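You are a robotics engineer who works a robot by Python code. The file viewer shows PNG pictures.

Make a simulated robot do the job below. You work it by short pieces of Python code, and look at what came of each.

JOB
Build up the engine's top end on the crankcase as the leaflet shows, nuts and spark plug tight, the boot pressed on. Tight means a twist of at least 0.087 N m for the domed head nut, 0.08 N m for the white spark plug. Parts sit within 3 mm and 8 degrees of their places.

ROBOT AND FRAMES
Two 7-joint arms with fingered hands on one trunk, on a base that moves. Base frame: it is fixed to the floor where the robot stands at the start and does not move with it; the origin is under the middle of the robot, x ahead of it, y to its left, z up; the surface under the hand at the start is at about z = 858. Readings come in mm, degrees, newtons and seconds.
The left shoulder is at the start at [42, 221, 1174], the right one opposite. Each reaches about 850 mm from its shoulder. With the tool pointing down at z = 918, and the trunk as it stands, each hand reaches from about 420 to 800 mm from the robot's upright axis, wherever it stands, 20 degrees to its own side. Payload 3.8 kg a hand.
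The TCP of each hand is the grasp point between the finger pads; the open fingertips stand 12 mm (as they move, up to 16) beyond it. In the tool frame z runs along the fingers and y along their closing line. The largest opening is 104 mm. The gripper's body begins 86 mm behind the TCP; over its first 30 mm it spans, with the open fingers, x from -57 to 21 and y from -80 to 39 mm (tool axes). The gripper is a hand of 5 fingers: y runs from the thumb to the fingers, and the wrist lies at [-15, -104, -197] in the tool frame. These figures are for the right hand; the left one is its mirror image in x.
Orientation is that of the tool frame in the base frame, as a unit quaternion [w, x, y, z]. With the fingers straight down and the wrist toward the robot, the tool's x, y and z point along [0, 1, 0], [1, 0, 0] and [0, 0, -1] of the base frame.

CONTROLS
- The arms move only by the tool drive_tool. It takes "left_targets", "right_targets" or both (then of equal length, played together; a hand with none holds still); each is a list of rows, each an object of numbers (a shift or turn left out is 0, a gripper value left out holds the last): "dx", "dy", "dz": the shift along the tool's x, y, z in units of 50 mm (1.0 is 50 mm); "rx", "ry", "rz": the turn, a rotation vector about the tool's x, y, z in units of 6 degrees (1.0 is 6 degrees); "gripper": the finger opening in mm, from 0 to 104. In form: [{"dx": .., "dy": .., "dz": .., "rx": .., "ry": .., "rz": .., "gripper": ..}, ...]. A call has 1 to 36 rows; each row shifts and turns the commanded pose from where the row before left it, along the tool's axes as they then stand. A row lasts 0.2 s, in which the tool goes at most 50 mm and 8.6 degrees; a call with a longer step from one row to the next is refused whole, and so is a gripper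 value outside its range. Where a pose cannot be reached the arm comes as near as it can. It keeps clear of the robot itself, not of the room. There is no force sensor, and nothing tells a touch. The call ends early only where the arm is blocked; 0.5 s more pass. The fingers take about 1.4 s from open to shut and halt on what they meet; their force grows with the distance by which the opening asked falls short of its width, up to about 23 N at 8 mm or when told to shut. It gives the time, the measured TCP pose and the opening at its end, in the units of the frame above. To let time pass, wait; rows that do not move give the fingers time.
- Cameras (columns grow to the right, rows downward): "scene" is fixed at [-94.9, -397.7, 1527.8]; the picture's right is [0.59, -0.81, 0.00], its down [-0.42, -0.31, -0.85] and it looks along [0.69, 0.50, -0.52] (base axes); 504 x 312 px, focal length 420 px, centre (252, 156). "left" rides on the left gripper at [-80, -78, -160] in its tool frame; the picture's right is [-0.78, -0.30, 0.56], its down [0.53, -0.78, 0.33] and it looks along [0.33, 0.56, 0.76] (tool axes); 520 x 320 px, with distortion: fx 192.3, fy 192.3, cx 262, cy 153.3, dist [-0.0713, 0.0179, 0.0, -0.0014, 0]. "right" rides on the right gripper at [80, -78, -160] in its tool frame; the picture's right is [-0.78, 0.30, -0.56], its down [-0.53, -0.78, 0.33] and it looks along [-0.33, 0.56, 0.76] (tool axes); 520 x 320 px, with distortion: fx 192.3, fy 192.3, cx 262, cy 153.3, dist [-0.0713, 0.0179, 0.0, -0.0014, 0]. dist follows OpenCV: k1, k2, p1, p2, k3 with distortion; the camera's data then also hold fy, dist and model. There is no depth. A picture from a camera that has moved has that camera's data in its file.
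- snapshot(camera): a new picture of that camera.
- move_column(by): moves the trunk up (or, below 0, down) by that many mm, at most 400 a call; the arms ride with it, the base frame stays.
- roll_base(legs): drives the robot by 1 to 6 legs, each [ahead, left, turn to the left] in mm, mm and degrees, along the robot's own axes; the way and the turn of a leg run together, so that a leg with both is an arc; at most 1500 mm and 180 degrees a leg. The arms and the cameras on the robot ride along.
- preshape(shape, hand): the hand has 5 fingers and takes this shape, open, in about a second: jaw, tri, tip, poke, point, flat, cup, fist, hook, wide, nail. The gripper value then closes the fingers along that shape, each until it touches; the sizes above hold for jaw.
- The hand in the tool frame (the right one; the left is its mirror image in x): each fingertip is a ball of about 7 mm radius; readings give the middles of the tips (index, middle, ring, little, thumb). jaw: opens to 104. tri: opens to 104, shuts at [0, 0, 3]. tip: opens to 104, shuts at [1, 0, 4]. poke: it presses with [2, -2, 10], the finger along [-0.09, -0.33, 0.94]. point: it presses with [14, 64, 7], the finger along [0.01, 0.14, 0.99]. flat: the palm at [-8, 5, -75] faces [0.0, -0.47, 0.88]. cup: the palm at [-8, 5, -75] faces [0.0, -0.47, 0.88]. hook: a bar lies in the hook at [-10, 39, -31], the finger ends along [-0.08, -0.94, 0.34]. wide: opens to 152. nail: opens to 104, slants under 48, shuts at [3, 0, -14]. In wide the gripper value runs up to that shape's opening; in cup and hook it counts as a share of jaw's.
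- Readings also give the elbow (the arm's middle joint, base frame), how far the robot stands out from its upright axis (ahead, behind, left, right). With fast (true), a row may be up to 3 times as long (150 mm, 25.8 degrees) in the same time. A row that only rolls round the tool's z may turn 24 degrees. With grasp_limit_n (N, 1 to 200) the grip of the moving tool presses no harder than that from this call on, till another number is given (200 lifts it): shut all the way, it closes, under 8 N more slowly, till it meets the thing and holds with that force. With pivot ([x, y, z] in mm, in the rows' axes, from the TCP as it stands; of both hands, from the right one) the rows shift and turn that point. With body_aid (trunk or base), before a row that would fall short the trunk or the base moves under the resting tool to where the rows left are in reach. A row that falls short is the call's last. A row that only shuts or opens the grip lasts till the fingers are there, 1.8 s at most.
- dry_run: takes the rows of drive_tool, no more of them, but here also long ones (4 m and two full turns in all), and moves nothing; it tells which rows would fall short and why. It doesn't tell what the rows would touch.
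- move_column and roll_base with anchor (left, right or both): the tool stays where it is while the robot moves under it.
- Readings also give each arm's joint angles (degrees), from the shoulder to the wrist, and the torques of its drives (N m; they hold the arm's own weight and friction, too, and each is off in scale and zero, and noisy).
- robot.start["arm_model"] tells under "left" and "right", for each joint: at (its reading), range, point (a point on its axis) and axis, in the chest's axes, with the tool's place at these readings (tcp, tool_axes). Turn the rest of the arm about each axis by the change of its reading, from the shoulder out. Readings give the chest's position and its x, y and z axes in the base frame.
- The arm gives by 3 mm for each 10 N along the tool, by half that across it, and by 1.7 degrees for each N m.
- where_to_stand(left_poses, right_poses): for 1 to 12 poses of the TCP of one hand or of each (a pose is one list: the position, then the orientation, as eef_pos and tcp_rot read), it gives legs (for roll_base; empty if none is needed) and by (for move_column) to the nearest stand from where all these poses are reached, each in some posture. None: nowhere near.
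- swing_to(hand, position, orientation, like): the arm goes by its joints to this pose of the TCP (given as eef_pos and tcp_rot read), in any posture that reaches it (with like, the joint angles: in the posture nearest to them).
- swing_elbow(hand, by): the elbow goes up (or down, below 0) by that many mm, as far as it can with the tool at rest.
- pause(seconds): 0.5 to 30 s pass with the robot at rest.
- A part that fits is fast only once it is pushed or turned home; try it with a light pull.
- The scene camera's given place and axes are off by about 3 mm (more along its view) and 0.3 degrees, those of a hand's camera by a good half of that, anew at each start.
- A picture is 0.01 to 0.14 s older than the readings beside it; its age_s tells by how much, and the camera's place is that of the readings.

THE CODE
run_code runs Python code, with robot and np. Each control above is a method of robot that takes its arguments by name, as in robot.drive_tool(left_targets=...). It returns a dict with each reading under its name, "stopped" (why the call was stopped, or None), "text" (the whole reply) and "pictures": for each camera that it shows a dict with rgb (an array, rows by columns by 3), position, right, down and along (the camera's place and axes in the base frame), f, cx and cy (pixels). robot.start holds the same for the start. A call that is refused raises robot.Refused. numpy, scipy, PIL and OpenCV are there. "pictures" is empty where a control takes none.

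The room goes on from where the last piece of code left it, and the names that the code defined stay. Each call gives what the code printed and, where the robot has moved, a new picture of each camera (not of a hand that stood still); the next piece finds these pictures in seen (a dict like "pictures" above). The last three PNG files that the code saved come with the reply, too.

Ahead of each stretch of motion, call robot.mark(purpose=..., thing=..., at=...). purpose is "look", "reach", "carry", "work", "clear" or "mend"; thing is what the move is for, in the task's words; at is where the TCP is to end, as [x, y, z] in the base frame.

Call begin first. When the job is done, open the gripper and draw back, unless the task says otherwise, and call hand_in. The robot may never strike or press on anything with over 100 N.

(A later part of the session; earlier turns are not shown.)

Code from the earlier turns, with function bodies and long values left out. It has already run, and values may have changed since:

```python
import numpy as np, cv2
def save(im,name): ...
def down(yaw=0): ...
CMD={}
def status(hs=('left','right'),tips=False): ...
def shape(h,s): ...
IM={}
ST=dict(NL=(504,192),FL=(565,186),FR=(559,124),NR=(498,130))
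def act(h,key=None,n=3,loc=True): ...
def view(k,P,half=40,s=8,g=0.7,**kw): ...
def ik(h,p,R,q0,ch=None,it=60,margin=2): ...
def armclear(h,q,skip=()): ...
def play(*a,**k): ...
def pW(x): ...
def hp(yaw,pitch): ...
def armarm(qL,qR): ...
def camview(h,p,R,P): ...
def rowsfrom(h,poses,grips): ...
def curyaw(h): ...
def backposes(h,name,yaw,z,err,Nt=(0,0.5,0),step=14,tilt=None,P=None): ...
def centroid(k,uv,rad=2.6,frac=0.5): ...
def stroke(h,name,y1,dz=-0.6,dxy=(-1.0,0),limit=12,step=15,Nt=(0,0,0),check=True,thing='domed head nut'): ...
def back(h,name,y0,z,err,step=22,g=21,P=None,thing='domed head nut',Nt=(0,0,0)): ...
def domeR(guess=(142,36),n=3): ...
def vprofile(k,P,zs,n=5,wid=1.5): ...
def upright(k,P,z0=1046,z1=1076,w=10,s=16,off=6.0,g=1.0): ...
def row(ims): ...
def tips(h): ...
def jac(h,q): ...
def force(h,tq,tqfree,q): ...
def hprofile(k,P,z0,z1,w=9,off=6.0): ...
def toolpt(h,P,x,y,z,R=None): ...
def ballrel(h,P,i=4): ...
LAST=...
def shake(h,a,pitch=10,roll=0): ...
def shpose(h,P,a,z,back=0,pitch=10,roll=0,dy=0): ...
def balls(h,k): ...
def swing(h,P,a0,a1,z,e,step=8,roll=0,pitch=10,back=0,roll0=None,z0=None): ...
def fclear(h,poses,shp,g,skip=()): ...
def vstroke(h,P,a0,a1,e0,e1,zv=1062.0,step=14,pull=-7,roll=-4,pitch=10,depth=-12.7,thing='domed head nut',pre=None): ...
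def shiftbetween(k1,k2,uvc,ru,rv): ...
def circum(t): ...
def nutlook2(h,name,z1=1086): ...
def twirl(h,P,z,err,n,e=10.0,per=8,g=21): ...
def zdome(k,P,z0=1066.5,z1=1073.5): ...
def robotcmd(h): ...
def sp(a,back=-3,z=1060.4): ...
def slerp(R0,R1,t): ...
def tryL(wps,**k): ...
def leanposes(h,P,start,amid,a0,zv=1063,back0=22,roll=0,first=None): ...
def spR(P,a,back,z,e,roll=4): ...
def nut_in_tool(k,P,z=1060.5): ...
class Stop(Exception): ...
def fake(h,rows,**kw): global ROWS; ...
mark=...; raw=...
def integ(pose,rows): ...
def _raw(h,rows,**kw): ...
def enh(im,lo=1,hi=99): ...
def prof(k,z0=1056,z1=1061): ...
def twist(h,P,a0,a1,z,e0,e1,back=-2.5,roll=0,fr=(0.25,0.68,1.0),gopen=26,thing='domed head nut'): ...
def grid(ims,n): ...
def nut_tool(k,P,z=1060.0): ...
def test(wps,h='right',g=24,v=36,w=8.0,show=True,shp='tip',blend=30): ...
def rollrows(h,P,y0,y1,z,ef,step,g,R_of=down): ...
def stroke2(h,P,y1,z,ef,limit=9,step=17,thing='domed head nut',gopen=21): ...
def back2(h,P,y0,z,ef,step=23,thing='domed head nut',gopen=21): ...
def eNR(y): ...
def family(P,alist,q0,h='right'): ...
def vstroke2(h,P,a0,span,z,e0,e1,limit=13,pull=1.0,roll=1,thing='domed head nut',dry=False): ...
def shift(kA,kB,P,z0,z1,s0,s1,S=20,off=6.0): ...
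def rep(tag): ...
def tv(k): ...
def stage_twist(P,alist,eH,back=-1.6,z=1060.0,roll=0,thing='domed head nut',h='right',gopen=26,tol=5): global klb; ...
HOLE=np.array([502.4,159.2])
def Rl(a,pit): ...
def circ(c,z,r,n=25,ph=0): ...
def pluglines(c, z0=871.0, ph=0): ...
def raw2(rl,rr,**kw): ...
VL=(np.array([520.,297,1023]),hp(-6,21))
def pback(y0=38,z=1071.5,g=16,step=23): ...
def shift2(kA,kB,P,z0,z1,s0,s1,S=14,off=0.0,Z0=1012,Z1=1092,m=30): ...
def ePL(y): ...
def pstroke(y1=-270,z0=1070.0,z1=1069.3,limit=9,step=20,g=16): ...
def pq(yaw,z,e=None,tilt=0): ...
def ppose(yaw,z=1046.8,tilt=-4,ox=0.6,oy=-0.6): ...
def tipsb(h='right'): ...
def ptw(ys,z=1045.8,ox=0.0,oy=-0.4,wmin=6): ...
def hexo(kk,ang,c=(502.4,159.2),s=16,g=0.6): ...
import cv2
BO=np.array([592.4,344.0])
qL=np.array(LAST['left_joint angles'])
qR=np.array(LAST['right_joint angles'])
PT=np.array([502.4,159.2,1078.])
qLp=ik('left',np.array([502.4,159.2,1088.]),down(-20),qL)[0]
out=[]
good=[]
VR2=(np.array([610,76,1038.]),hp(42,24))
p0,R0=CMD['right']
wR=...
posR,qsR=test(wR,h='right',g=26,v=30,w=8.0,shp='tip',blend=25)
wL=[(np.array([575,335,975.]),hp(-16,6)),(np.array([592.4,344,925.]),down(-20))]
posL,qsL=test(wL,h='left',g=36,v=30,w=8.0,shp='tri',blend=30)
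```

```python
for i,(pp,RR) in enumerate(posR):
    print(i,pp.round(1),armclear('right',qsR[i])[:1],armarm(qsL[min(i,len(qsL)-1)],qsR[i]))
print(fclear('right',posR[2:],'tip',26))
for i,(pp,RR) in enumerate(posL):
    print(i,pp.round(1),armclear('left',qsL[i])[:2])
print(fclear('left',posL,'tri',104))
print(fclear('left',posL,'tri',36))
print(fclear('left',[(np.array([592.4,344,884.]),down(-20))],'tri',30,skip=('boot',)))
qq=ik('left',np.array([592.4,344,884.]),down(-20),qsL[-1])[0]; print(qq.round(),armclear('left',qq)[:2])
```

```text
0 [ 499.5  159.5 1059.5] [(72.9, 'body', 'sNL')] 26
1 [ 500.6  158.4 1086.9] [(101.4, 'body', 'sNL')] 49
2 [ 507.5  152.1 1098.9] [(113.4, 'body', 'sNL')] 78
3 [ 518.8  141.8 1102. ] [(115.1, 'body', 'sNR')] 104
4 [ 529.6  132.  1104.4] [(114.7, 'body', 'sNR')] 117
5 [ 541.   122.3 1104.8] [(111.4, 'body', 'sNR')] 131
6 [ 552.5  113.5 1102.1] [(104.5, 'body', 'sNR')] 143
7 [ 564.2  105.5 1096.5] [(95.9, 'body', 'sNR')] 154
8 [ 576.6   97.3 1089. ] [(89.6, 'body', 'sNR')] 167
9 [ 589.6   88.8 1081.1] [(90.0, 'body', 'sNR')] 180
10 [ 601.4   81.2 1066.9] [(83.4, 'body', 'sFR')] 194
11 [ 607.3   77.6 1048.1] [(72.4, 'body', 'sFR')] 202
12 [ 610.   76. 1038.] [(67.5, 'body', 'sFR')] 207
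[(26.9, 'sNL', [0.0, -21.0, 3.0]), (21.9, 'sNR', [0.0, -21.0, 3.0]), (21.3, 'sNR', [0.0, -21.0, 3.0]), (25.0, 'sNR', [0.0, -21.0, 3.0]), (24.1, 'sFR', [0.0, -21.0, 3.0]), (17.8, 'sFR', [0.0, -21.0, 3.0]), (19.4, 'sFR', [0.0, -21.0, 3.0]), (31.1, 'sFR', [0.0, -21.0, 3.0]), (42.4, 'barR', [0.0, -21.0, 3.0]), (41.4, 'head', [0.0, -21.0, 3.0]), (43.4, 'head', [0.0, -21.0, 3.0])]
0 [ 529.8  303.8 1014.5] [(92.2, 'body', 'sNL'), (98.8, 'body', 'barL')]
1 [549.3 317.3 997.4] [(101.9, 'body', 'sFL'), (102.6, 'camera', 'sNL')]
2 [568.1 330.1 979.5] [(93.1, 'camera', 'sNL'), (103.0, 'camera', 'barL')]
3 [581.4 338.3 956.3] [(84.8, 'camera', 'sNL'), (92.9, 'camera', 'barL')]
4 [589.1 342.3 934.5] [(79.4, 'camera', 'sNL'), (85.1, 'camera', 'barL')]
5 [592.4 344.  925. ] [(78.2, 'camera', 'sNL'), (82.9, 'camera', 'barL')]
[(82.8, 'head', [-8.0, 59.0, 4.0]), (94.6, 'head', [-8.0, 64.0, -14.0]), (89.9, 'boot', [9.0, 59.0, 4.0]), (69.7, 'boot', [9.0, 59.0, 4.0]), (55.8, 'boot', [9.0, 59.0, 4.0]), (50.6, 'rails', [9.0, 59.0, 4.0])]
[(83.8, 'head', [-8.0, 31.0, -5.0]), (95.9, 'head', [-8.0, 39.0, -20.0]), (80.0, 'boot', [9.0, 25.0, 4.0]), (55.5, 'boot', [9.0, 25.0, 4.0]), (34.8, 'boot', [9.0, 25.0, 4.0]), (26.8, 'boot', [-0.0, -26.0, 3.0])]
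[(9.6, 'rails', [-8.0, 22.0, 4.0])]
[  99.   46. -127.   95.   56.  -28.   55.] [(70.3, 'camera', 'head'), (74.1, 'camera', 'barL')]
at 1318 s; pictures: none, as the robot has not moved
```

```python
mark('clear','white spark plug',[610,76,1038])
gR=[16,22]+[26]*(len(posR)-2)
r=play({'right':posR},{'right':gR},grasp_limit_n=200)
print(LAST['stopped'])
if not LAST['stopped']:
    mark('reach','red boot',[592.4,344,884])
    shape('left','tri')
    gL=[90,76,62,48,36,34]
    r=play({'left':posL},{'left':gL})
status()
kr=act('right'); k=act('left',loc=False)
print(LAST['left_fingertips'])
L=[circ(BO,z,r_,36,0) for z,r_ in ((858,8.6),(889,8.6),(892,6.8))]
save(row([view(k,np.array([592.4,344,890.]),half=50,s=6,g=0.8,lines=L),view(kr,np.array([502.4,159.2,1060.]),half=60,s=5,g=0.8)]),'a.png')
```

```text
right pos [ 611.4   74.9 1040.4] err [ 1.4 -1.1  2.4] rot err [-0.14 -0.15 -0.46] grip 27.1 tip q [ 108.   50. -123.  104. -131.   10. -130.]
t 1321.8 stopped None
None
left pos [ 520.   297.7 1022.7] err [ 0.   0.7 -0.3] rot err [-0.14  0.2   0.12] grip 94.9 tri q [ 102.   59. -118.  132.   18.  -62.   95.]
   tips [[-7.9, 56.6, 2.5], [9.3, 53.3, 4.7], [25.4, -7.4, -54.6], [35.9, -8.1, -62.4], [-0.2, -58.7, 1.9]]
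t 1322.7 stopped None
left pos [593.  343.4 925.7] err [ 0.6 -0.6  0.7] rot err [ 0.04 -0.25  0.21] grip 31.6 tri q [ 100.   49. -123.   98.   61.  -32.   49.]
t 1324.8 stopped None
left pos [593.  343.4 925.7] err [ 0.6 -0.6  0.7] rot err [ 0.04 -0.25  0.21] grip 31.6 tri q [ 100.   49. -123.   98.   61.  -32.   49.]
right pos [ 611.2   75.  1040.6] err [ 1.2 -1.   2.6] rot err [-0.19 -0.26 -0.48] grip 27.1 tip q [ 109.   50. -123.  104. -131.   10. -130.]
t 1324.8 stopped None
R749 n 44 ex [ 0.29 -1.01 -0.31  0.07 -0.02 -0.06] sd [0.16 0.23 0.24] med 0.15
   R749 tool [ 611.49   73.99 1040.29] - cmd [ 1.49 -2.01  2.29] rot [-0.06 -0.09 -0.48]
   L750 tool [593.  343.4 925.7] - cmd [ 0.6 -0.6  0.7] rot [0.27 0.01 0.28]
[[-8.9, 22.3, 3.9], [9.1, 22.3, 2.5], [25.2, -7.9, -56.3], [35.9, -8.1, -62.4], [0.1, -21.8, 1.8]]
at 1325 s; pictures: scene, right, left, a.png
```

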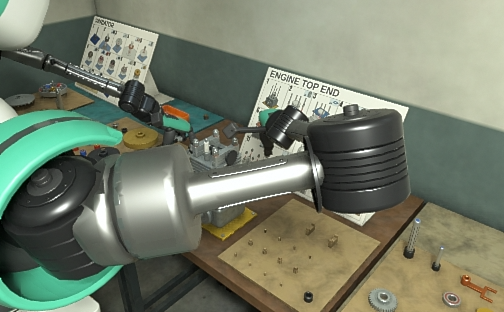

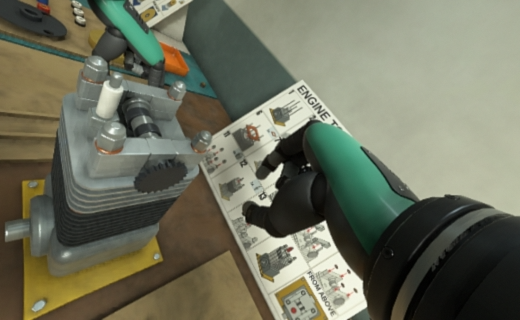

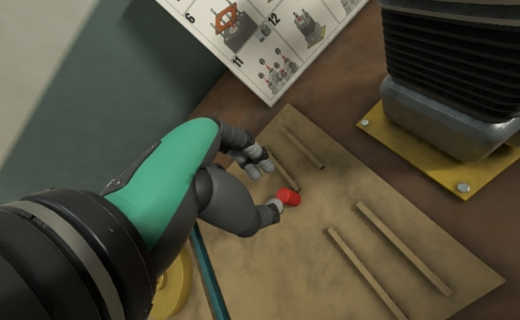

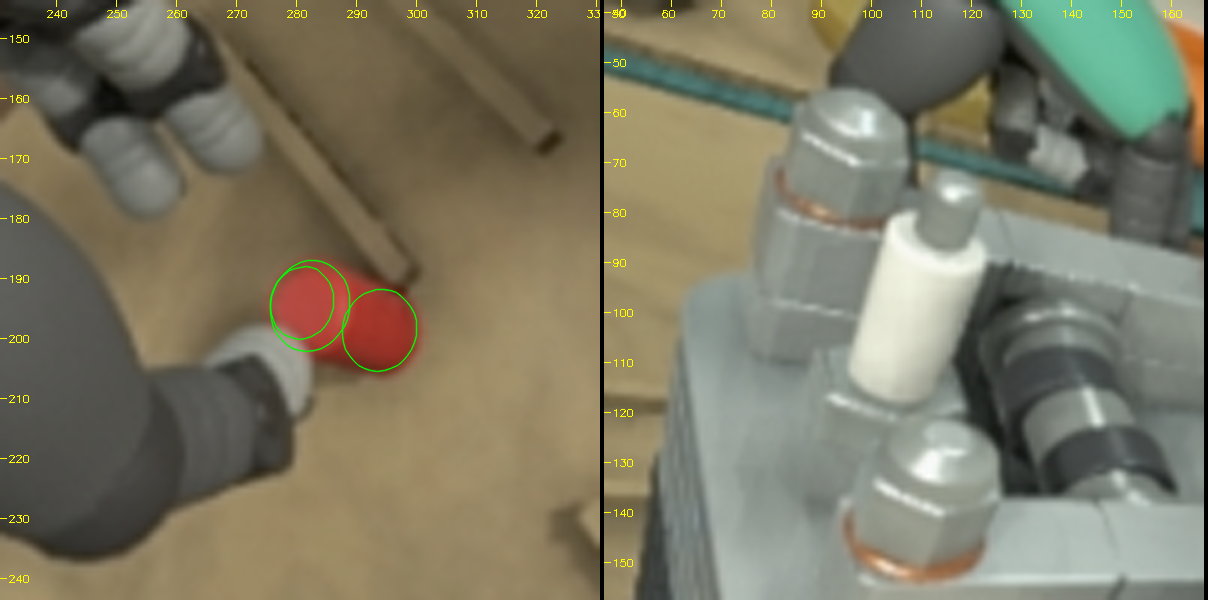

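```python
mark('reach','red boot',[591.2,344.4,884])
Rg=down(-20)
poses=[(np.array([591.6,344.6,910.]),Rg),(np.array([590.8,345,895.]),Rg),(np.array([590.6,345,886.]),Rg),(np.array([590.6,345,883.5]),Rg)]
r=play({'left':poses},{'left':[32,30,28,26]},grasp_limit_n=7)
k=act('left',loc=False)
print(nut_tool(k,BO,885), LAST['left_fingertips'])
save(view(k,np.array([592.4,344,880.]),half=45,s=7,g=0.8,lines=L),'a.png')
```

```text
left pos [592.4 344.1 883.3] err [ 1.8 -0.9 -0.2] rot err [ 0.04 -0.25  0.3 ] grip 26.0 tri q [  94.   47. -122.   94.   54.  -30.   53.]
t 1326.0 stopped None
   L751 tool [592.4 344.1 883.3] - cmd [ 1.8 -0.9 -0.2] rot [ 0.39 -0.26  0.26]
[-0.1  0.  -1.7] [[-8.1, 20.8, 4.2], [9.6, 20.5, 3.1], [24.6, -6.9, -54.9], [35.9, -8.1, -62.4], [-0.3, -20.3, 3.0]]
at 1326 s; pictures: scene, left, a.png
```

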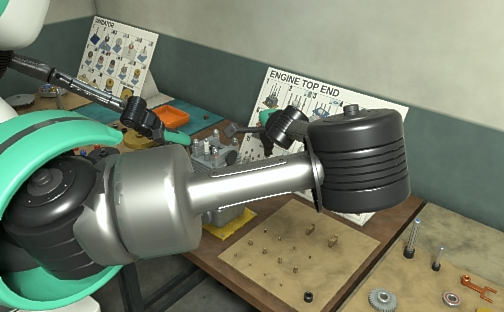

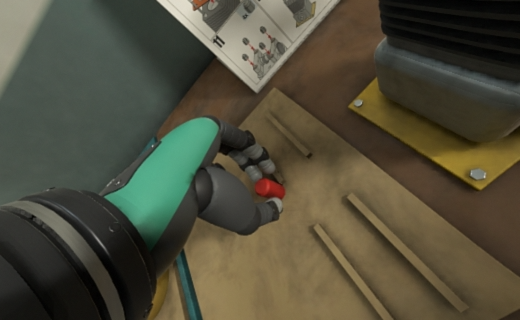

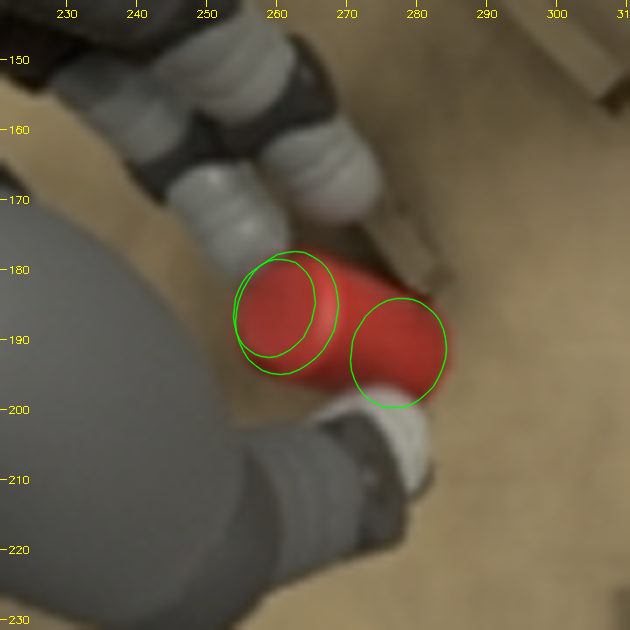

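```python
pg=CMD['left'][0]+Rg@np.array([-0.5,-1.3,0])
r=raw('left',rowsfrom('left',[(pg,Rg)]*5,[20,0,0,0,0]),grasp_limit_n=7)
print(LAST['left_gripper_width'],LAST['left_fingertips'])
k=act('left',loc=False)
save(view(k,np.array([592.4,344,880.]),half=45,s=7,g=0.8,lines=L),'a.png')
```

```text
12.2 [[-8.9, 11.1, 4.2], [8.9, 13.8, 4.4], [25.3, -7.2, -60.4], [36.5, -7.2, -65.8], [0.3, -12.7, 3.5]]
   L752 tool [589.4 343.3 882.8] - cmd [ 0.19 -1.67 -0.7 ] rot [ 0.27 -0.15  0.28]
at 1328 s; pictures: scene, left, a.png
```

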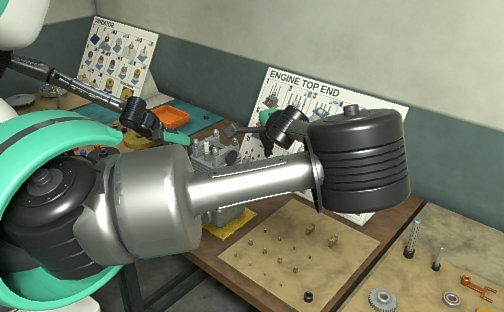

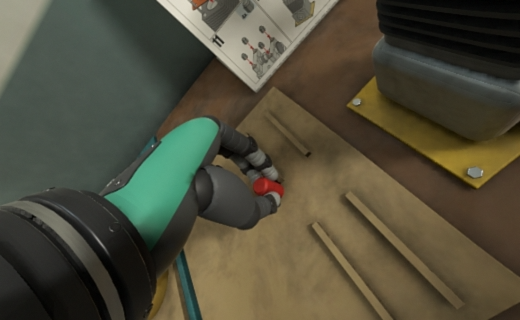

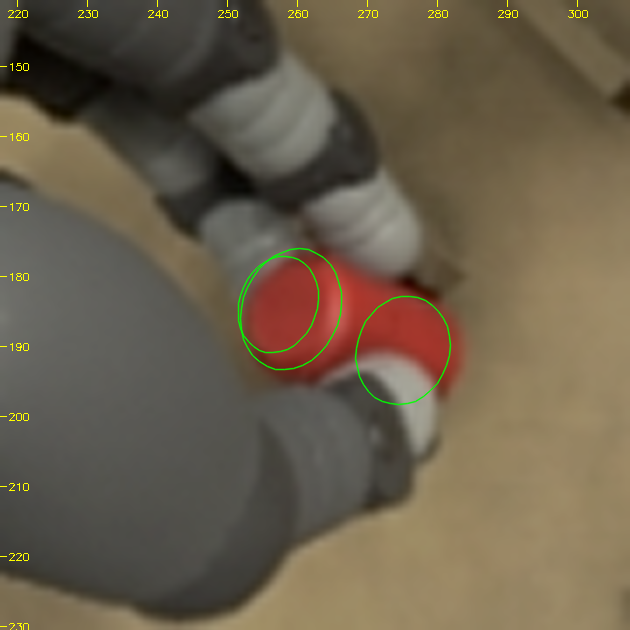

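```python
qR=np.array(LAST['right_joint angles'])
p0=CMD['left'][0]
wL=[(p0+[0,0,40],Rg),(np.array([578,322,1040.]),Rg),(np.array([540,245,1128.]),Rg),(np.array([506,170,1132.]),Rg),(np.array([501.2,159.6,1117.]),Rg)]
posL,qsL=test(wL,h='left',g=0,v=30,w=8.0,shp='tri',blend=30)
first=[(p0+[0,0,6],Rg)]
for i,(pp,RR) in enumerate(posL):
    print(i,pp.round(1),armclear('left',qsL[i])[:1],armarm(qsL[i],qR))
print(fclear('left',posL,'tri',12,skip=('boot',)))
```

```text
14 every row is in reach
      [  97.   49. -123.   97.   57.  -31.   52.]
      [ 111.   52. -120.  106.   71.  -43.   45.]
      [ 120.   47. -113.  112.   78.  -55.   51.]
      [ 122.   33. -109.  114.   77.  -60.   68.]
      [ 121.   32. -110.  115.   76.  -60.   69.]
0 [589.2 345.  898.7] [(76.6, 'camera', 'head')] 207
1 [588.5 343.5 928.8] [(79.4, 'camera', 'sNL')] 210
2 [585.8 338.1 958.5] [(86.6, 'camera', 'sNL')] 203
3 [583.  332.2 988.1] [(100.8, 'camera', 'sNL')] 200
4 [ 580.1  326.2 1017.6] [(114.9, 'body', 'sFL')] 196
5 [ 574.8  315.5 1044.3] [(114.8, 'body', 'sFL')] 184
6 [ 566.3  298.3 1067.1] [(114.1, 'body', 'sFL')] 170
7 [ 556.9  279.3 1088.8] [(119.0, 'body', 'sFL')] 158
8 [ 547.5  260.3 1110.3] [(130.7, 'body', 'sFL')] 148
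9 [ 537.1  238.3 1125. ] [(140.7, 'body', 'sFL')] 132
10 [ 525.1  212.1 1129.8] [(144.8, 'body', 'sFL')] 111
11 [ 512.6  184.5 1131.2] [(146.2, 'body', 'sFL')] 93
12 [ 503.9  165.4 1125.4] [(140.4, 'body', 'sNL')] 82
13 [ 501.2  159.6 1117. ] [(132.0, 'body', 'sNL')] 80
[(24.2, 'rails', [-8.0, 13.0, 4.0]), (54.3, 'rails', [-8.0, 13.0, 4.0]), (84.0, 'rails', [-8.0, 13.0, 4.0]), (111.1, 'head', [-8.0, 37.0, -38.0]), (105.5, 'head', [-8.0, 28.0, -14.0]), (98.4, 'head', [-8.0, 21.0, -5.0]), (84.7, 'sFL', [-8.0, 28.0, -14.0]), (68.5, 'sFL', [-8.0, 17.0, -0.0]), (59.1, 'sFL', [-8.0, 13.0, 4.0]), (55.3, 'sFL', [-8.0, 13.0, 4.0]), (51.8, 'sNL', [-0.0, -14.0, 3.0]), (49.3, 'sNL', [-0.0, -14.0, 3.0]), (46.0, 'sNL', [-0.0, -14.0, 3.0]), (38.2, 'sNR', [-8.0, 13.0, 4.0])]
at 1328 s; pictures: scene
```

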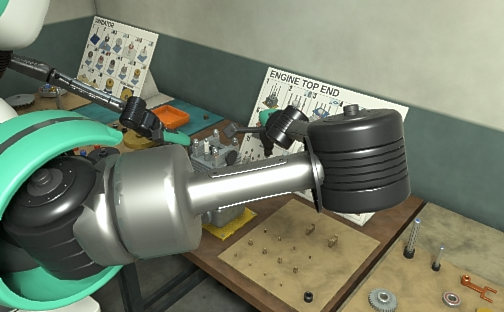

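```python
mark('carry','red boot',[501.2,159.6,1088])
pp=first+list(posL)
r=play({'left':pp},{'left':[0]*len(pp)},grasp_limit_n=7)
print(LAST['left_gripper_width'],LAST['left_fingertips'])
k=act('left'); kr=act('right')
save(row([view(k,np.array([502.4,159.2,1090.]),half=45,s=7,g=0.8),view(kr,np.array([502.4,159.2,1095.]),half=45,s=7,g=0.8)]),'a.png')
save(row([upright(kk,HOLE,1055,1135,w=20,s=9,off=0,g=0.8) for kk in [k,kr]]),'b.png')
```

```text
left pos [ 503.1  160.8 1117. ] err [1.9 1.2 0. ] rot err [-0.23  0.12 -0.11] grip 11.2 tri q [ 122.   33. -110.  114.   76.  -59.   69.]
t 1331.2 stopped None
11.2 [[-7.6, 11.1, 4.1], [8.7, 12.8, 4.5], [25.6, -3.9, -65.2], [36.7, -6.4, -69.9], [-1.5, -11.9, 3.7]]
L753 n 46 ex [ 0.25  0.42  0.22  0.01  0.05 -0.07] sd [0.27 0.23 0.31] med 0.09
   L753 tool [ 503.35  161.22 1117.22] - cmd [2.15 1.62 0.22] rot [ 0.02  0.21 -0.14]
R754 n 45 ex [ 0.35 -1.06 -0.34  0.08 -0.   -0.06] sd [0.16 0.23 0.23] med 0.16
   R754 tool [ 611.85   73.94 1040.06] - cmd [ 1.85 -2.06  2.06] rot [-0.05 -0.04 -0.48]
at 1331 s; pictures: scene, left, a.png, b.png
```

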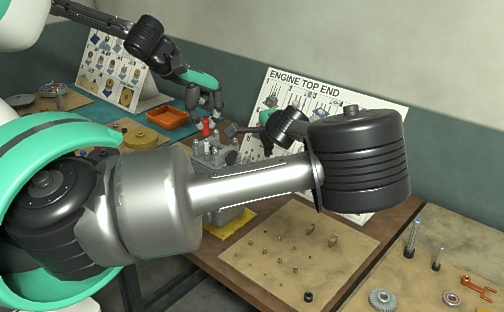

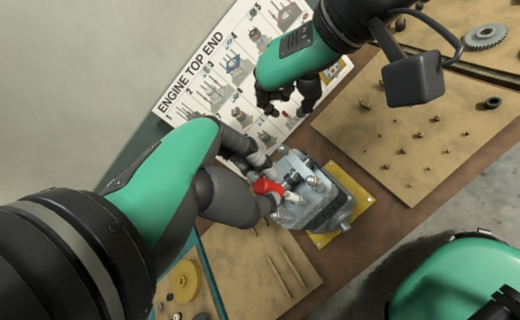

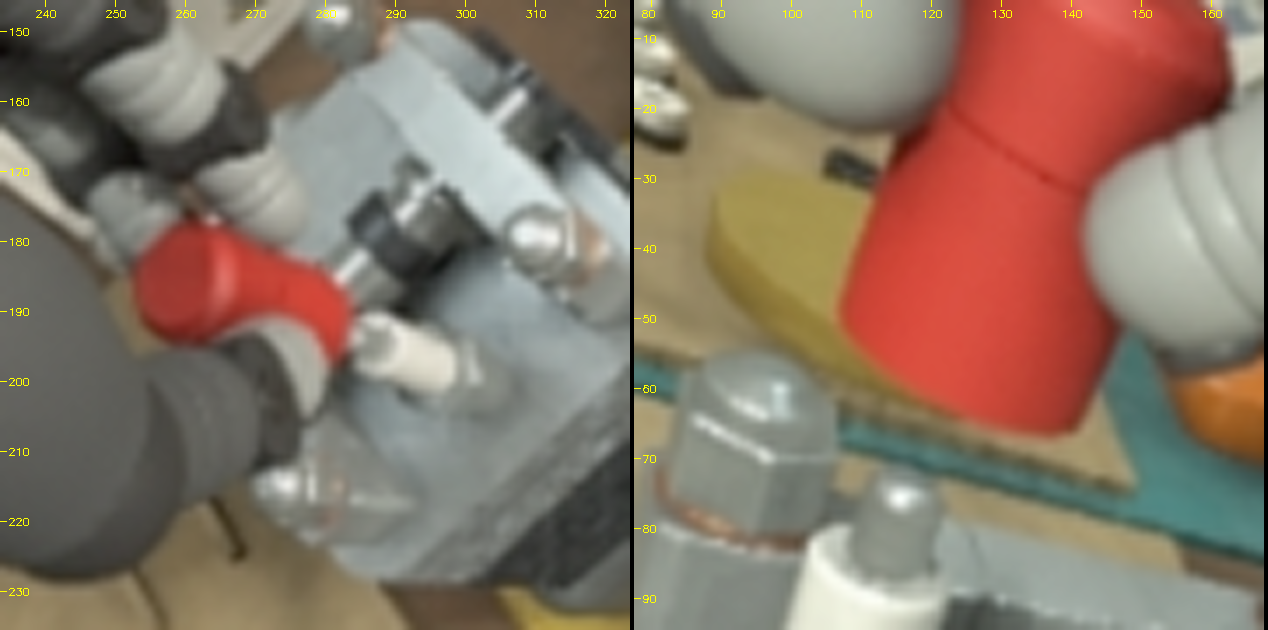

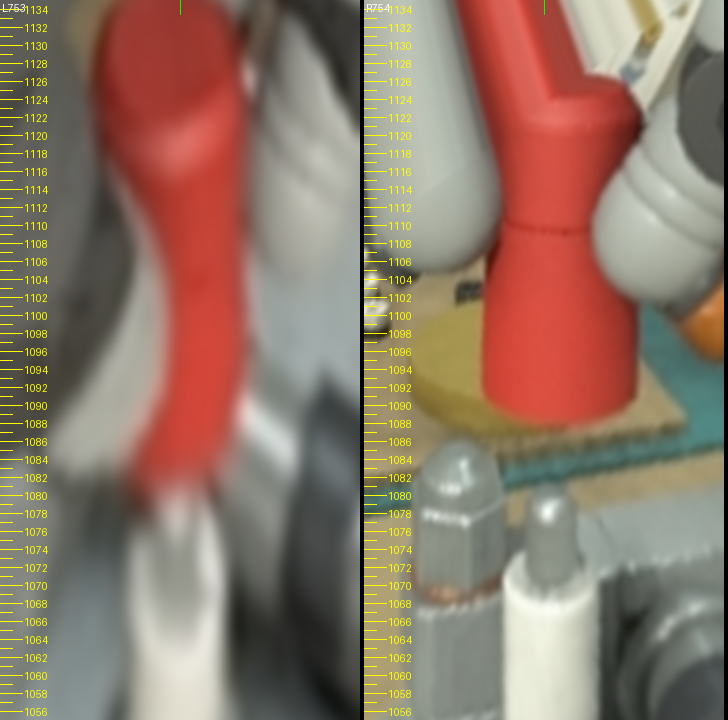

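```python
c0=CMD['left'][0].copy()
c1=c0+np.array([-1.9,-2.0,0])
poses=[(np.r_[c1[:2],1112.],Rg),(np.r_[c1[:2],1107.],Rg),(np.r_[c1[:2],1103.],Rg),(np.r_[c1[:2],1100.],Rg)]
r=play({'left':poses},{'left':[0]*4},grasp_limit_n=7)
print(LAST['left_gripper_width'],LAST['left_fingertips'])
k=act('left',n=2); kr=act('right',n=2)
save(row([upright(kk,HOLE,1050,1120,w=20,s=10,off=0,g=0.8) for kk in [k,kr]]),'b.png')
```

```text
left pos [ 499.8  157.2 1099.2] err [ 0.5 -0.4 -0.8] rot err [-0.29  0.22 -0.2 ] grip 12.6 tri q [ 120.   32. -112.  115.   73.  -58.   71.]
t 1332.5 stopped None
12.6 [[-7.9, 9.6, 4.0], [8.5, 12.8, 2.8], [25.6, -3.9, -65.2], [36.7, -6.4, -69.9], [0.3, -13.0, 1.8]]
L755 n 47 ex [ 0.9   1.4   0.04  0.02 -0.03 -0.09] sd [0.24 0.22 0.3 ] med 0.12
   L755 tool [ 500.7   158.6  1099.24] - cmd [ 1.4   1.   -0.76] rot [ 0.01  0.28 -0.17]
R756 n 44 ex [ 0.28 -0.95 -0.33  0.07 -0.02 -0.06] sd [0.16 0.22 0.23] med 0.15
   R756 tool [ 611.78   74.05 1040.07] - cmd [ 1.78 -1.95  2.07] rot [-0.05 -0.07 -0.48]
at 1333 s; pictures: scene, left, b.png
```

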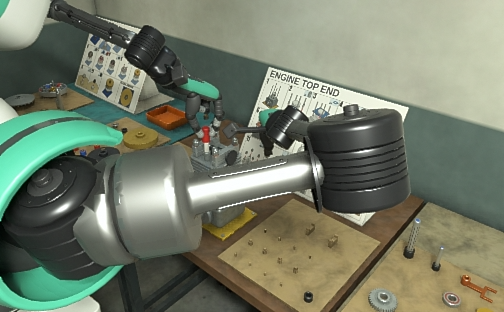

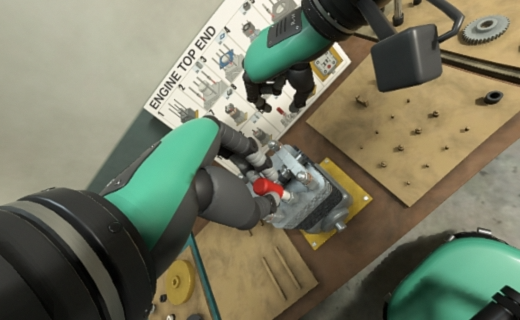

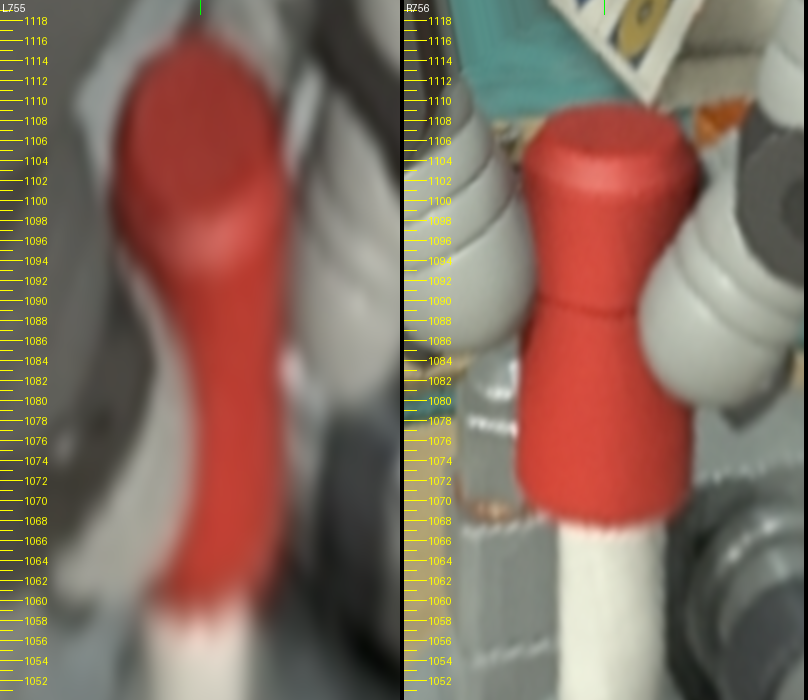

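```python
mark('work','red boot',[501.2,159,1087])
c2=c1+np.array([0.7,0.4,0])
poses=[(np.r_[c2[:2],z],Rg) for z in (1098.,1095.5,1093.,1090.5)]
r=play({'left':poses},{'left':[0]*4},grasp_limit_n=9)
print(LAST['left_gripper_width'],LAST['left_fingertips'])
k=act('left',n=2); kr=act('right',n=2)
save(row([upright(kk,HOLE,1045,1115,w=20,s=10,off=0,g=0.8) for kk in [k,kr]]),'b.png')
```

```text
left pos [ 501.6  157.8 1090.1] err [ 1.6 -0.2 -0.4] rot err [-0.29  0.22 -0.2 ] grip 11.9 tri q [ 120.   32. -112.  115.   72.  -57.   72.]
t 1333.7 stopped None
11.9 [[-9.4, 9.5, 3.9], [8.5, 12.8, 2.8], [25.6, -3.9, -65.2], [36.7, -6.4, -69.9], [0.3, -13.0, 1.8]]
L757 n 48 ex [ 0.24  0.19  0.69 -0.01 -0.02 -0.04] sd [0.23 0.2  0.3 ] med 0.12
   L757 tool [ 501.84  157.99 1090.79] - cmd [ 1.84 -0.01  0.29] rot [ 0.03  0.22 -0.14]
R758 n 44 ex [ 0.24 -0.95 -0.3   0.07 -0.02 -0.07] sd [0.16 0.23 0.23] med 0.15
   R758 tool [ 611.64   74.05 1040.2 ] - cmd [ 1.64 -1.95  2.2 ] rot [-0.06 -0.08 -0.48]
at 1334 s; pictures: scene, left, b.png
```

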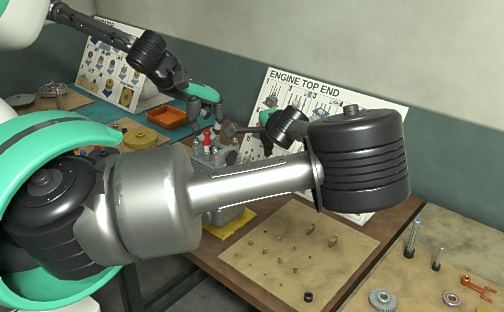

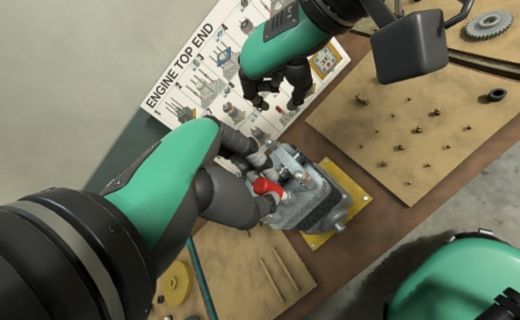

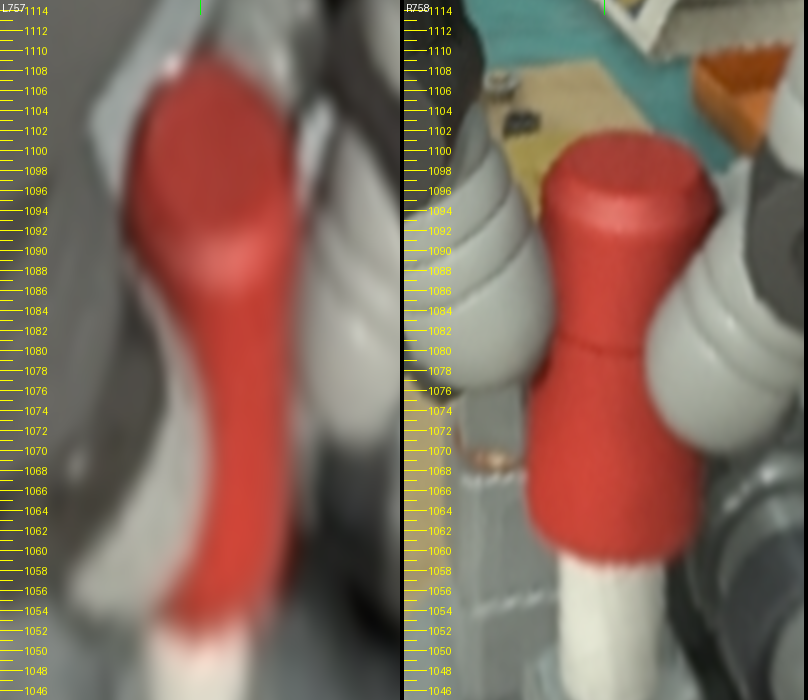

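```python
c3=c2+np.array([-0.8,0.4,0])
poses=[(np.r_[c3[:2],z],Rg) for z in (1088.5,1086.5,1084.5,1082.5)]
r=play({'left':poses},{'left':[0]*4},grasp_limit_n=12)
print(LAST['left_gripper_width'],LAST['left_fingertips'])
k=act('left',n=2); kr=act('right',n=2)
save(row([upright(kk,HOLE,1040,1110,w=20,s=10,off=0,g=0.8) for kk in [k,kr]]),'b.png')
```

```text
left pos [ 500.5  157.  1085.3] err [ 1.3 -1.4  2.8] rot err [-0.44 -0.17 -0.36] grip 11.8 tri q [ 119.   32. -112.  116.   70.  -57.   73.]
t 1334.8 stopped None
11.8 [[-7.7, 8.8, 3.5], [8.5, 12.8, 2.8], [25.6, -3.9, -65.2], [36.7, -6.4, -69.9], [0.0, -11.7, 2.8]]
L759 n 49 ex [ 0.44  1.24  0.51  0.09 -0.03  0.  ] sd [0.23 0.2  0.3 ] med 0.17
   L759 tool [ 500.94  158.24 1085.81] - cmd [ 1.74 -0.16  3.31] rot [-0.09 -0.05 -0.2 ]
R760 n 45 ex [ 0.3  -0.34 -0.25  0.12  0.06  0.02] sd [0.15 0.22 0.19] med 0.16
   R760 tool [ 611.1    73.86 1040.85] - cmd [ 1.1  -2.14  2.85] rot [-0.02 -0.04 -0.39]
at 1335 s; pictures: scene, left, b.png
```

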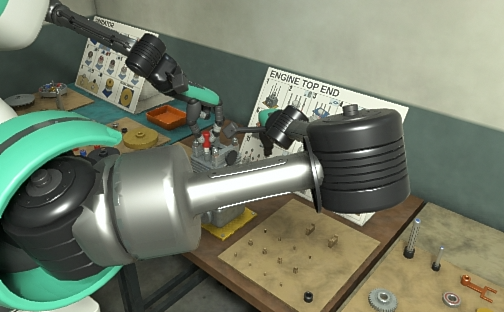

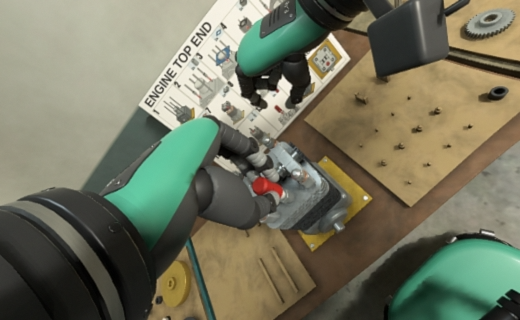

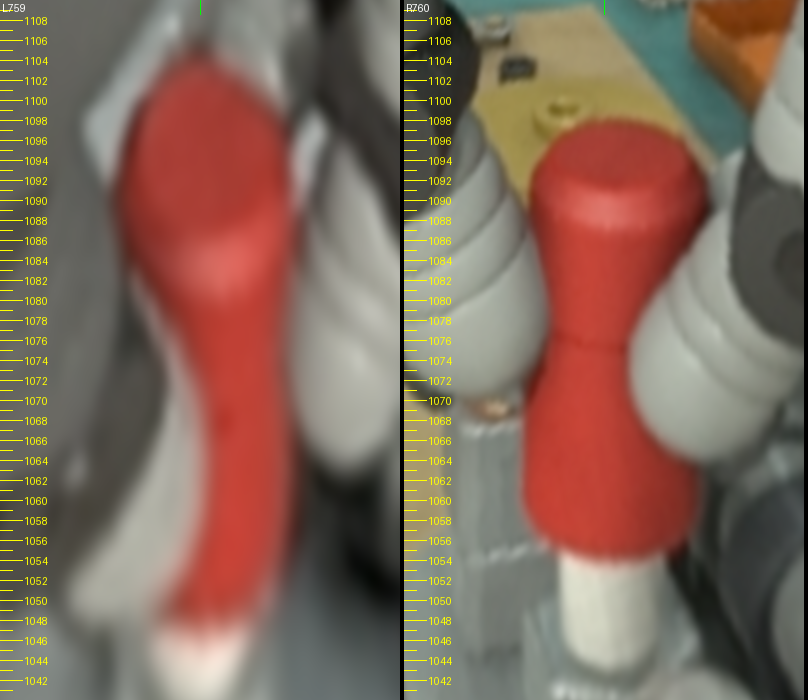

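```python
poses=[(np.r_[c3[:2],z],Rg) for z in (1080.5,1078.5,1077.)]
r=play({'left':poses},{'left':[0]*3},grasp_limit_n=13)
print(LAST['left_gripper_width'],LAST['left_fingertips'])
kr=act('right',n=2)
save(row([upright(kk,HOLE,1040,1110,w=20,s=10,off=0,g=0.8) for kk in ['R760',kr]]),'b.png')
```

```text
left pos [ 498.7  158.  1083.5] err [-0.5 -0.4  6.5] rot err [-0.24 -0.45 -0.2 ] grip 11.1 tri q [ 118.   32. -113.  116.   70.  -57.   73.]
t 1335.6 stopped None
11.1 [[-7.7, 8.8, 3.5], [8.5, 12.8, 2.8], [25.6, -3.9, -65.2], [36.7, -6.4, -69.9], [0.0, -11.7, 2.8]]
R761 n 45 ex [ 0.35 -0.53 -0.15  0.02  0.01  0.09] sd [0.16 0.23 0.19] med 0.16
   R761 tool [ 610.75   74.07 1041.15] - cmd [ 0.75 -1.93  3.15] rot [-0.01 -0.02 -0.37]
at 1336 s; pictures: scene, b.png
```

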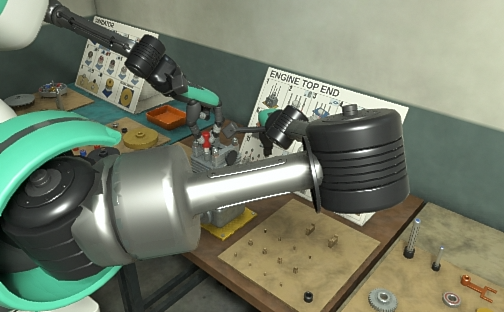

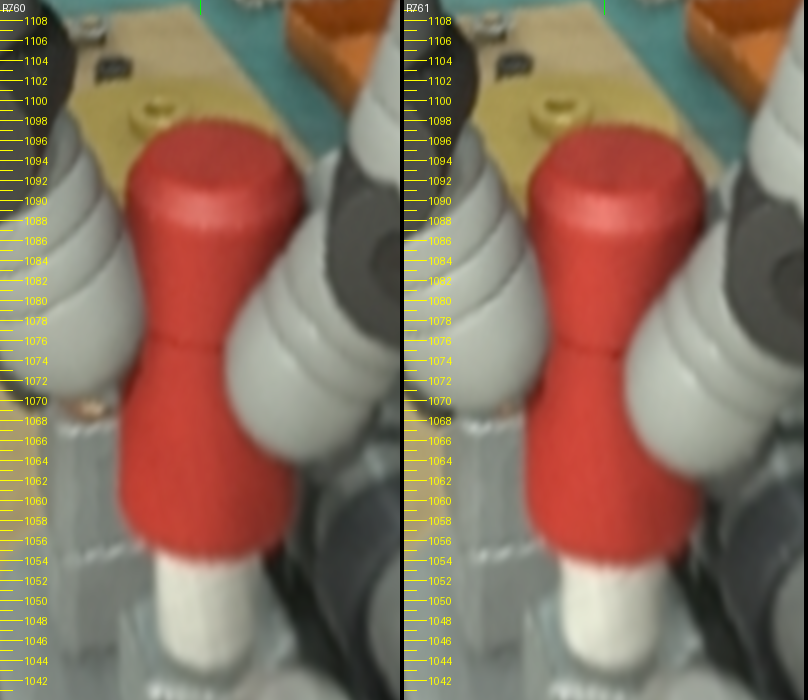

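```python
poses=[(np.r_[c3[:2],z],Rg) for z in (1080.5,1084.,1086.5,1088.5)]
r=play({'left':poses},{'left':[0]*4},grasp_limit_n=7)
print(LAST['left_gripper_width'],LAST['left_fingertips'])
kr=act('right',n=2); k=act('left',n=2)
save(row([upright(kk,HOLE,1040,1110,w=20,s=10,off=0,g=0.8) for kk in ['R761',kr]]),'b.png')
```

```text
left pos [ 500.8  158.5 1085. ] err [ 1.6  0.1 -3.5] rot err [-0.32  0.06 -0.2 ] grip 11.8 tri q [ 119.   32. -112.  116.   71.  -58.   73.]
t 1336.9 stopped None
11.8 [[-9.8, 10.5, 4.1], [8.9, 14.3, 2.5], [25.6, -3.9, -65.2], [36.7, -6.4, -69.9], [0.3, -13.2, 3.0]]
R762 n 44 ex [ 0.38 -0.06 -0.33  0.04 -0.07  0.04] sd [0.16 0.23 0.24] med 0.14
   R762 tool [ 611.68   74.04 1040.27] - cmd [ 1.68 -1.96  2.27] rot [-0.04 -0.02 -0.48]
L763 n 50 ex [-0.13  0.71  0.55  0.    0.02 -0.02] sd [0.22 0.2  0.31] med 0.16
   L763 tool [ 500.67  159.21 1085.55] - cmd [ 1.47  0.81 -2.95] rot [ 0.02  0.18 -0.16]
at 1337 s; pictures: scene, b.png
```

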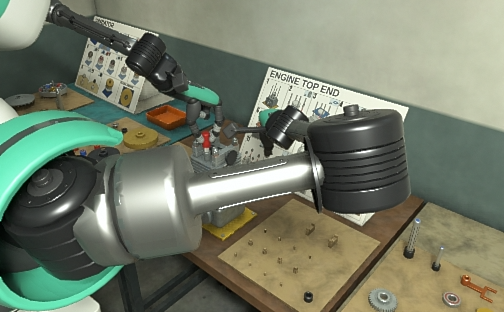

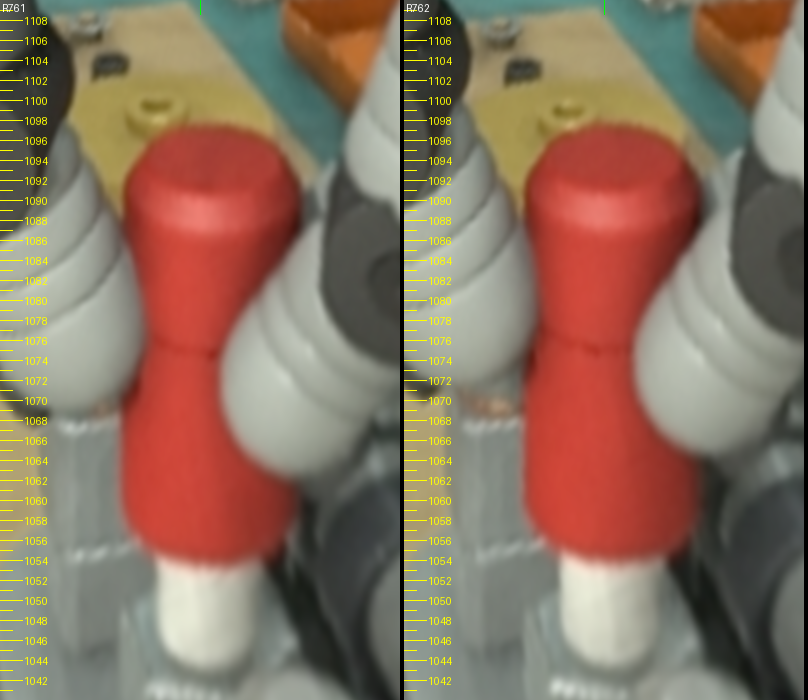

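```python
p0=CMD['left'][0]
VLp=np.array(VL[0],float)
wL=[(p0+[0,0,30],Rg),(np.array([503,200,1128.]),Rg),(np.array([514,275,1085.]),hp(-11,13)),(VLp+[0,8,4],VL[1])]
posL,qsL=test(wL,h='left',g=34,v=28,w=8.0,shp='tri',blend=22,show=False)
cl=[armclear('left',q_)[0][0] for q_ in qsL]
print([pp.round().tolist() for pp,_ in posL]); print(cl)
fc=fclear('left',posL,'tri',34,skip=('boot','plug')); print(fc)
if min(cl)>25 and min(f[0] for f in fc)>8:
    mark('clear','red boot',list(VLp+[0,8,4]))
    r=raw('left',[dict(gripper=32),dict(gripper=32)],grasp_limit_n=200)
    print(LAST['left_gripper_width'],LAST['left_fingertips'])
    if LAST['left_gripper_width']>25:
        pp=[(p0+[0,0,8],Rg)]+list(posL)
        r=play({'left':pp},{'left':[34]*len(pp)})
        k=act('left'); kr=act('right')
        save(row([view(k,np.array([520,159.2,1055.]),half=85,s=4,g=0.7),view(kr,np.array([525,159.2,1050.]),half=85,s=4,g=0.7)]),'a.png')
```

```text
10 every row is in reach
[[499.0, 158.0, 1102.0], [500.0, 168.0, 1120.0], [502.0, 192.0, 1125.0], [505.0, 216.0, 1119.0], [509.0, 238.0, 1106.0], [512.0, 261.0, 1093.0], [515.0, 279.0, 1076.0], [517.0, 291.0, 1054.0], [519.0, 301.0, 1035.0], [520.0, 305.0, 1027.0]]
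[116.5, 135.2, 140.0, 133.7, 122.8, 116.4, 109.7, 101.0, 97.6, 97.6]
[(25.9, 'sNR', [-8.0, 24.0, 4.0]), (43.3, 'sNL', [-0.0, -25.0, 3.0]), (46.2, 'sNL', [-0.0, -25.0, 3.0]), (41.9, 'sNL', [-8.0, 24.0, 4.0]), (42.9, 'sNL', [-8.0, 24.0, 4.0]), (55.2, 'sNL', [-8.0, 24.0, 4.0]), (68.2, 'camshaft', [-8.0, 24.0, 4.0]), (75.5, 'camshaft', [-8.0, 24.0, 4.0]), (82.3, 'head', [-8.0, 24.0, 4.0]), (85.9, 'head', [-8.0, 24.0, 4.0])]
32.5 [[-9.1, 23.0, 3.5], [9.2, 23.0, 3.1], [24.5, -7.8, -56.2], [36.6, -8.0, -62.2], [0.3, -23.5, 2.3]]
left pos [ 520.9  304.  1027.5] err [ 0.9 -1.   0.5] rot err [-0.    0.11 -0.18] grip 33.8 tri q [ 111.   59. -126.  133.   19.  -60.   97.]
t 1341.4 stopped None
L764 n 47 ex [ 0.46  1.84 -0.83  0.13 -0.01 -0.11] sd [0.16 0.18 0.44] med 0.16
   L764 tool [ 521.36  305.84 1026.67] - cmd [ 1.36  0.84 -0.33] rot [ 0.26  0.48 -0.11]
R765 n 44 ex [ 0.45  0.9  -1.13  0.05 -0.05  0.05] sd [0.16 0.23 0.24] med 0.15
   R765 tool [ 611.55   74.   1040.27] - cmd [ 1.55 -2.    2.27] rot [-0.03  0.   -0.47]
at 1341 s; pictures: scene, left, a.png
```

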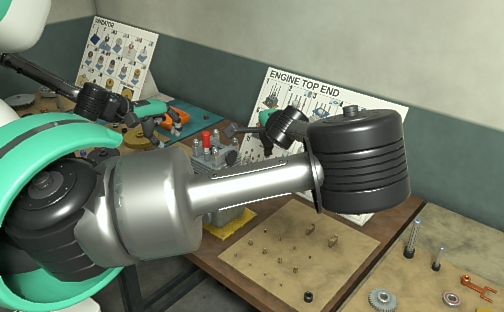

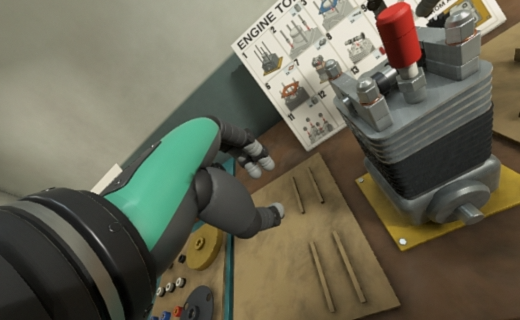

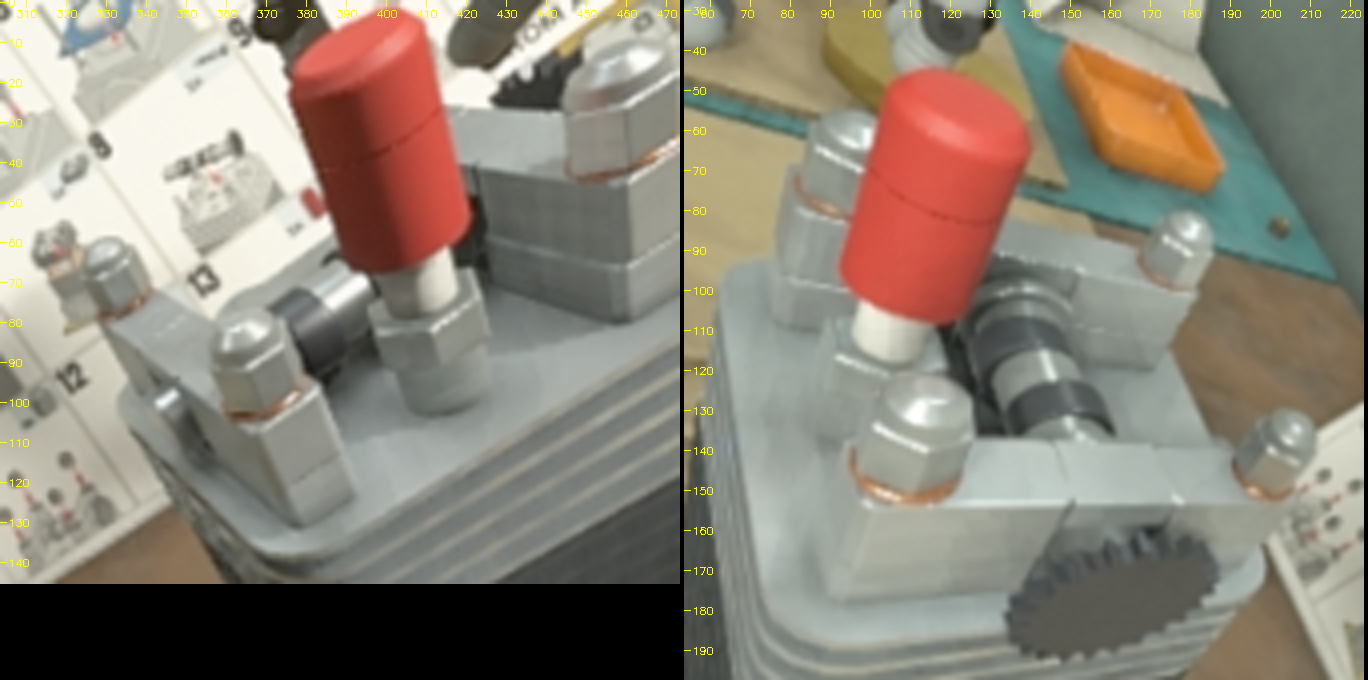

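```python
CP=np.array([531,166,1040.])
save(grid([view(kk,CP,half=32,s=7,g=0.6) for kk in ['L630','L703','L723','L742',k]],3),'a.png')
ims=[]
for nm in ('NL','NR','FL'):
    for kk in ('L703',k):
        ims.append(upright(kk,np.array(ST[nm][:2]),1045,1080,w=11,s=9,off=0,g=0.7))
ims+= [upright(kk,HOLE,1025,1060,w=11,s=9,off=0,g=0.7) for kk in ('L742',k)]
save(row(ims),'b.png')
im=np.uint8(np.clip(IM['R389']['rgb'],0,255))
a_=cv2.resize(im[40:130,225:315],(720,720),interpolation=cv2.INTER_CUBIC)
im2=np.uint8(np.clip(IM[kr]['rgb'],0,255))
b_=cv2.resize(im2[230:320,250:340],(720,720),interpolation=cv2.INTER_CUBIC)
save(row([a_,b_]),'c.png')
```

```text
at 1341 s; pictures: a.png, b.png, c.png
```

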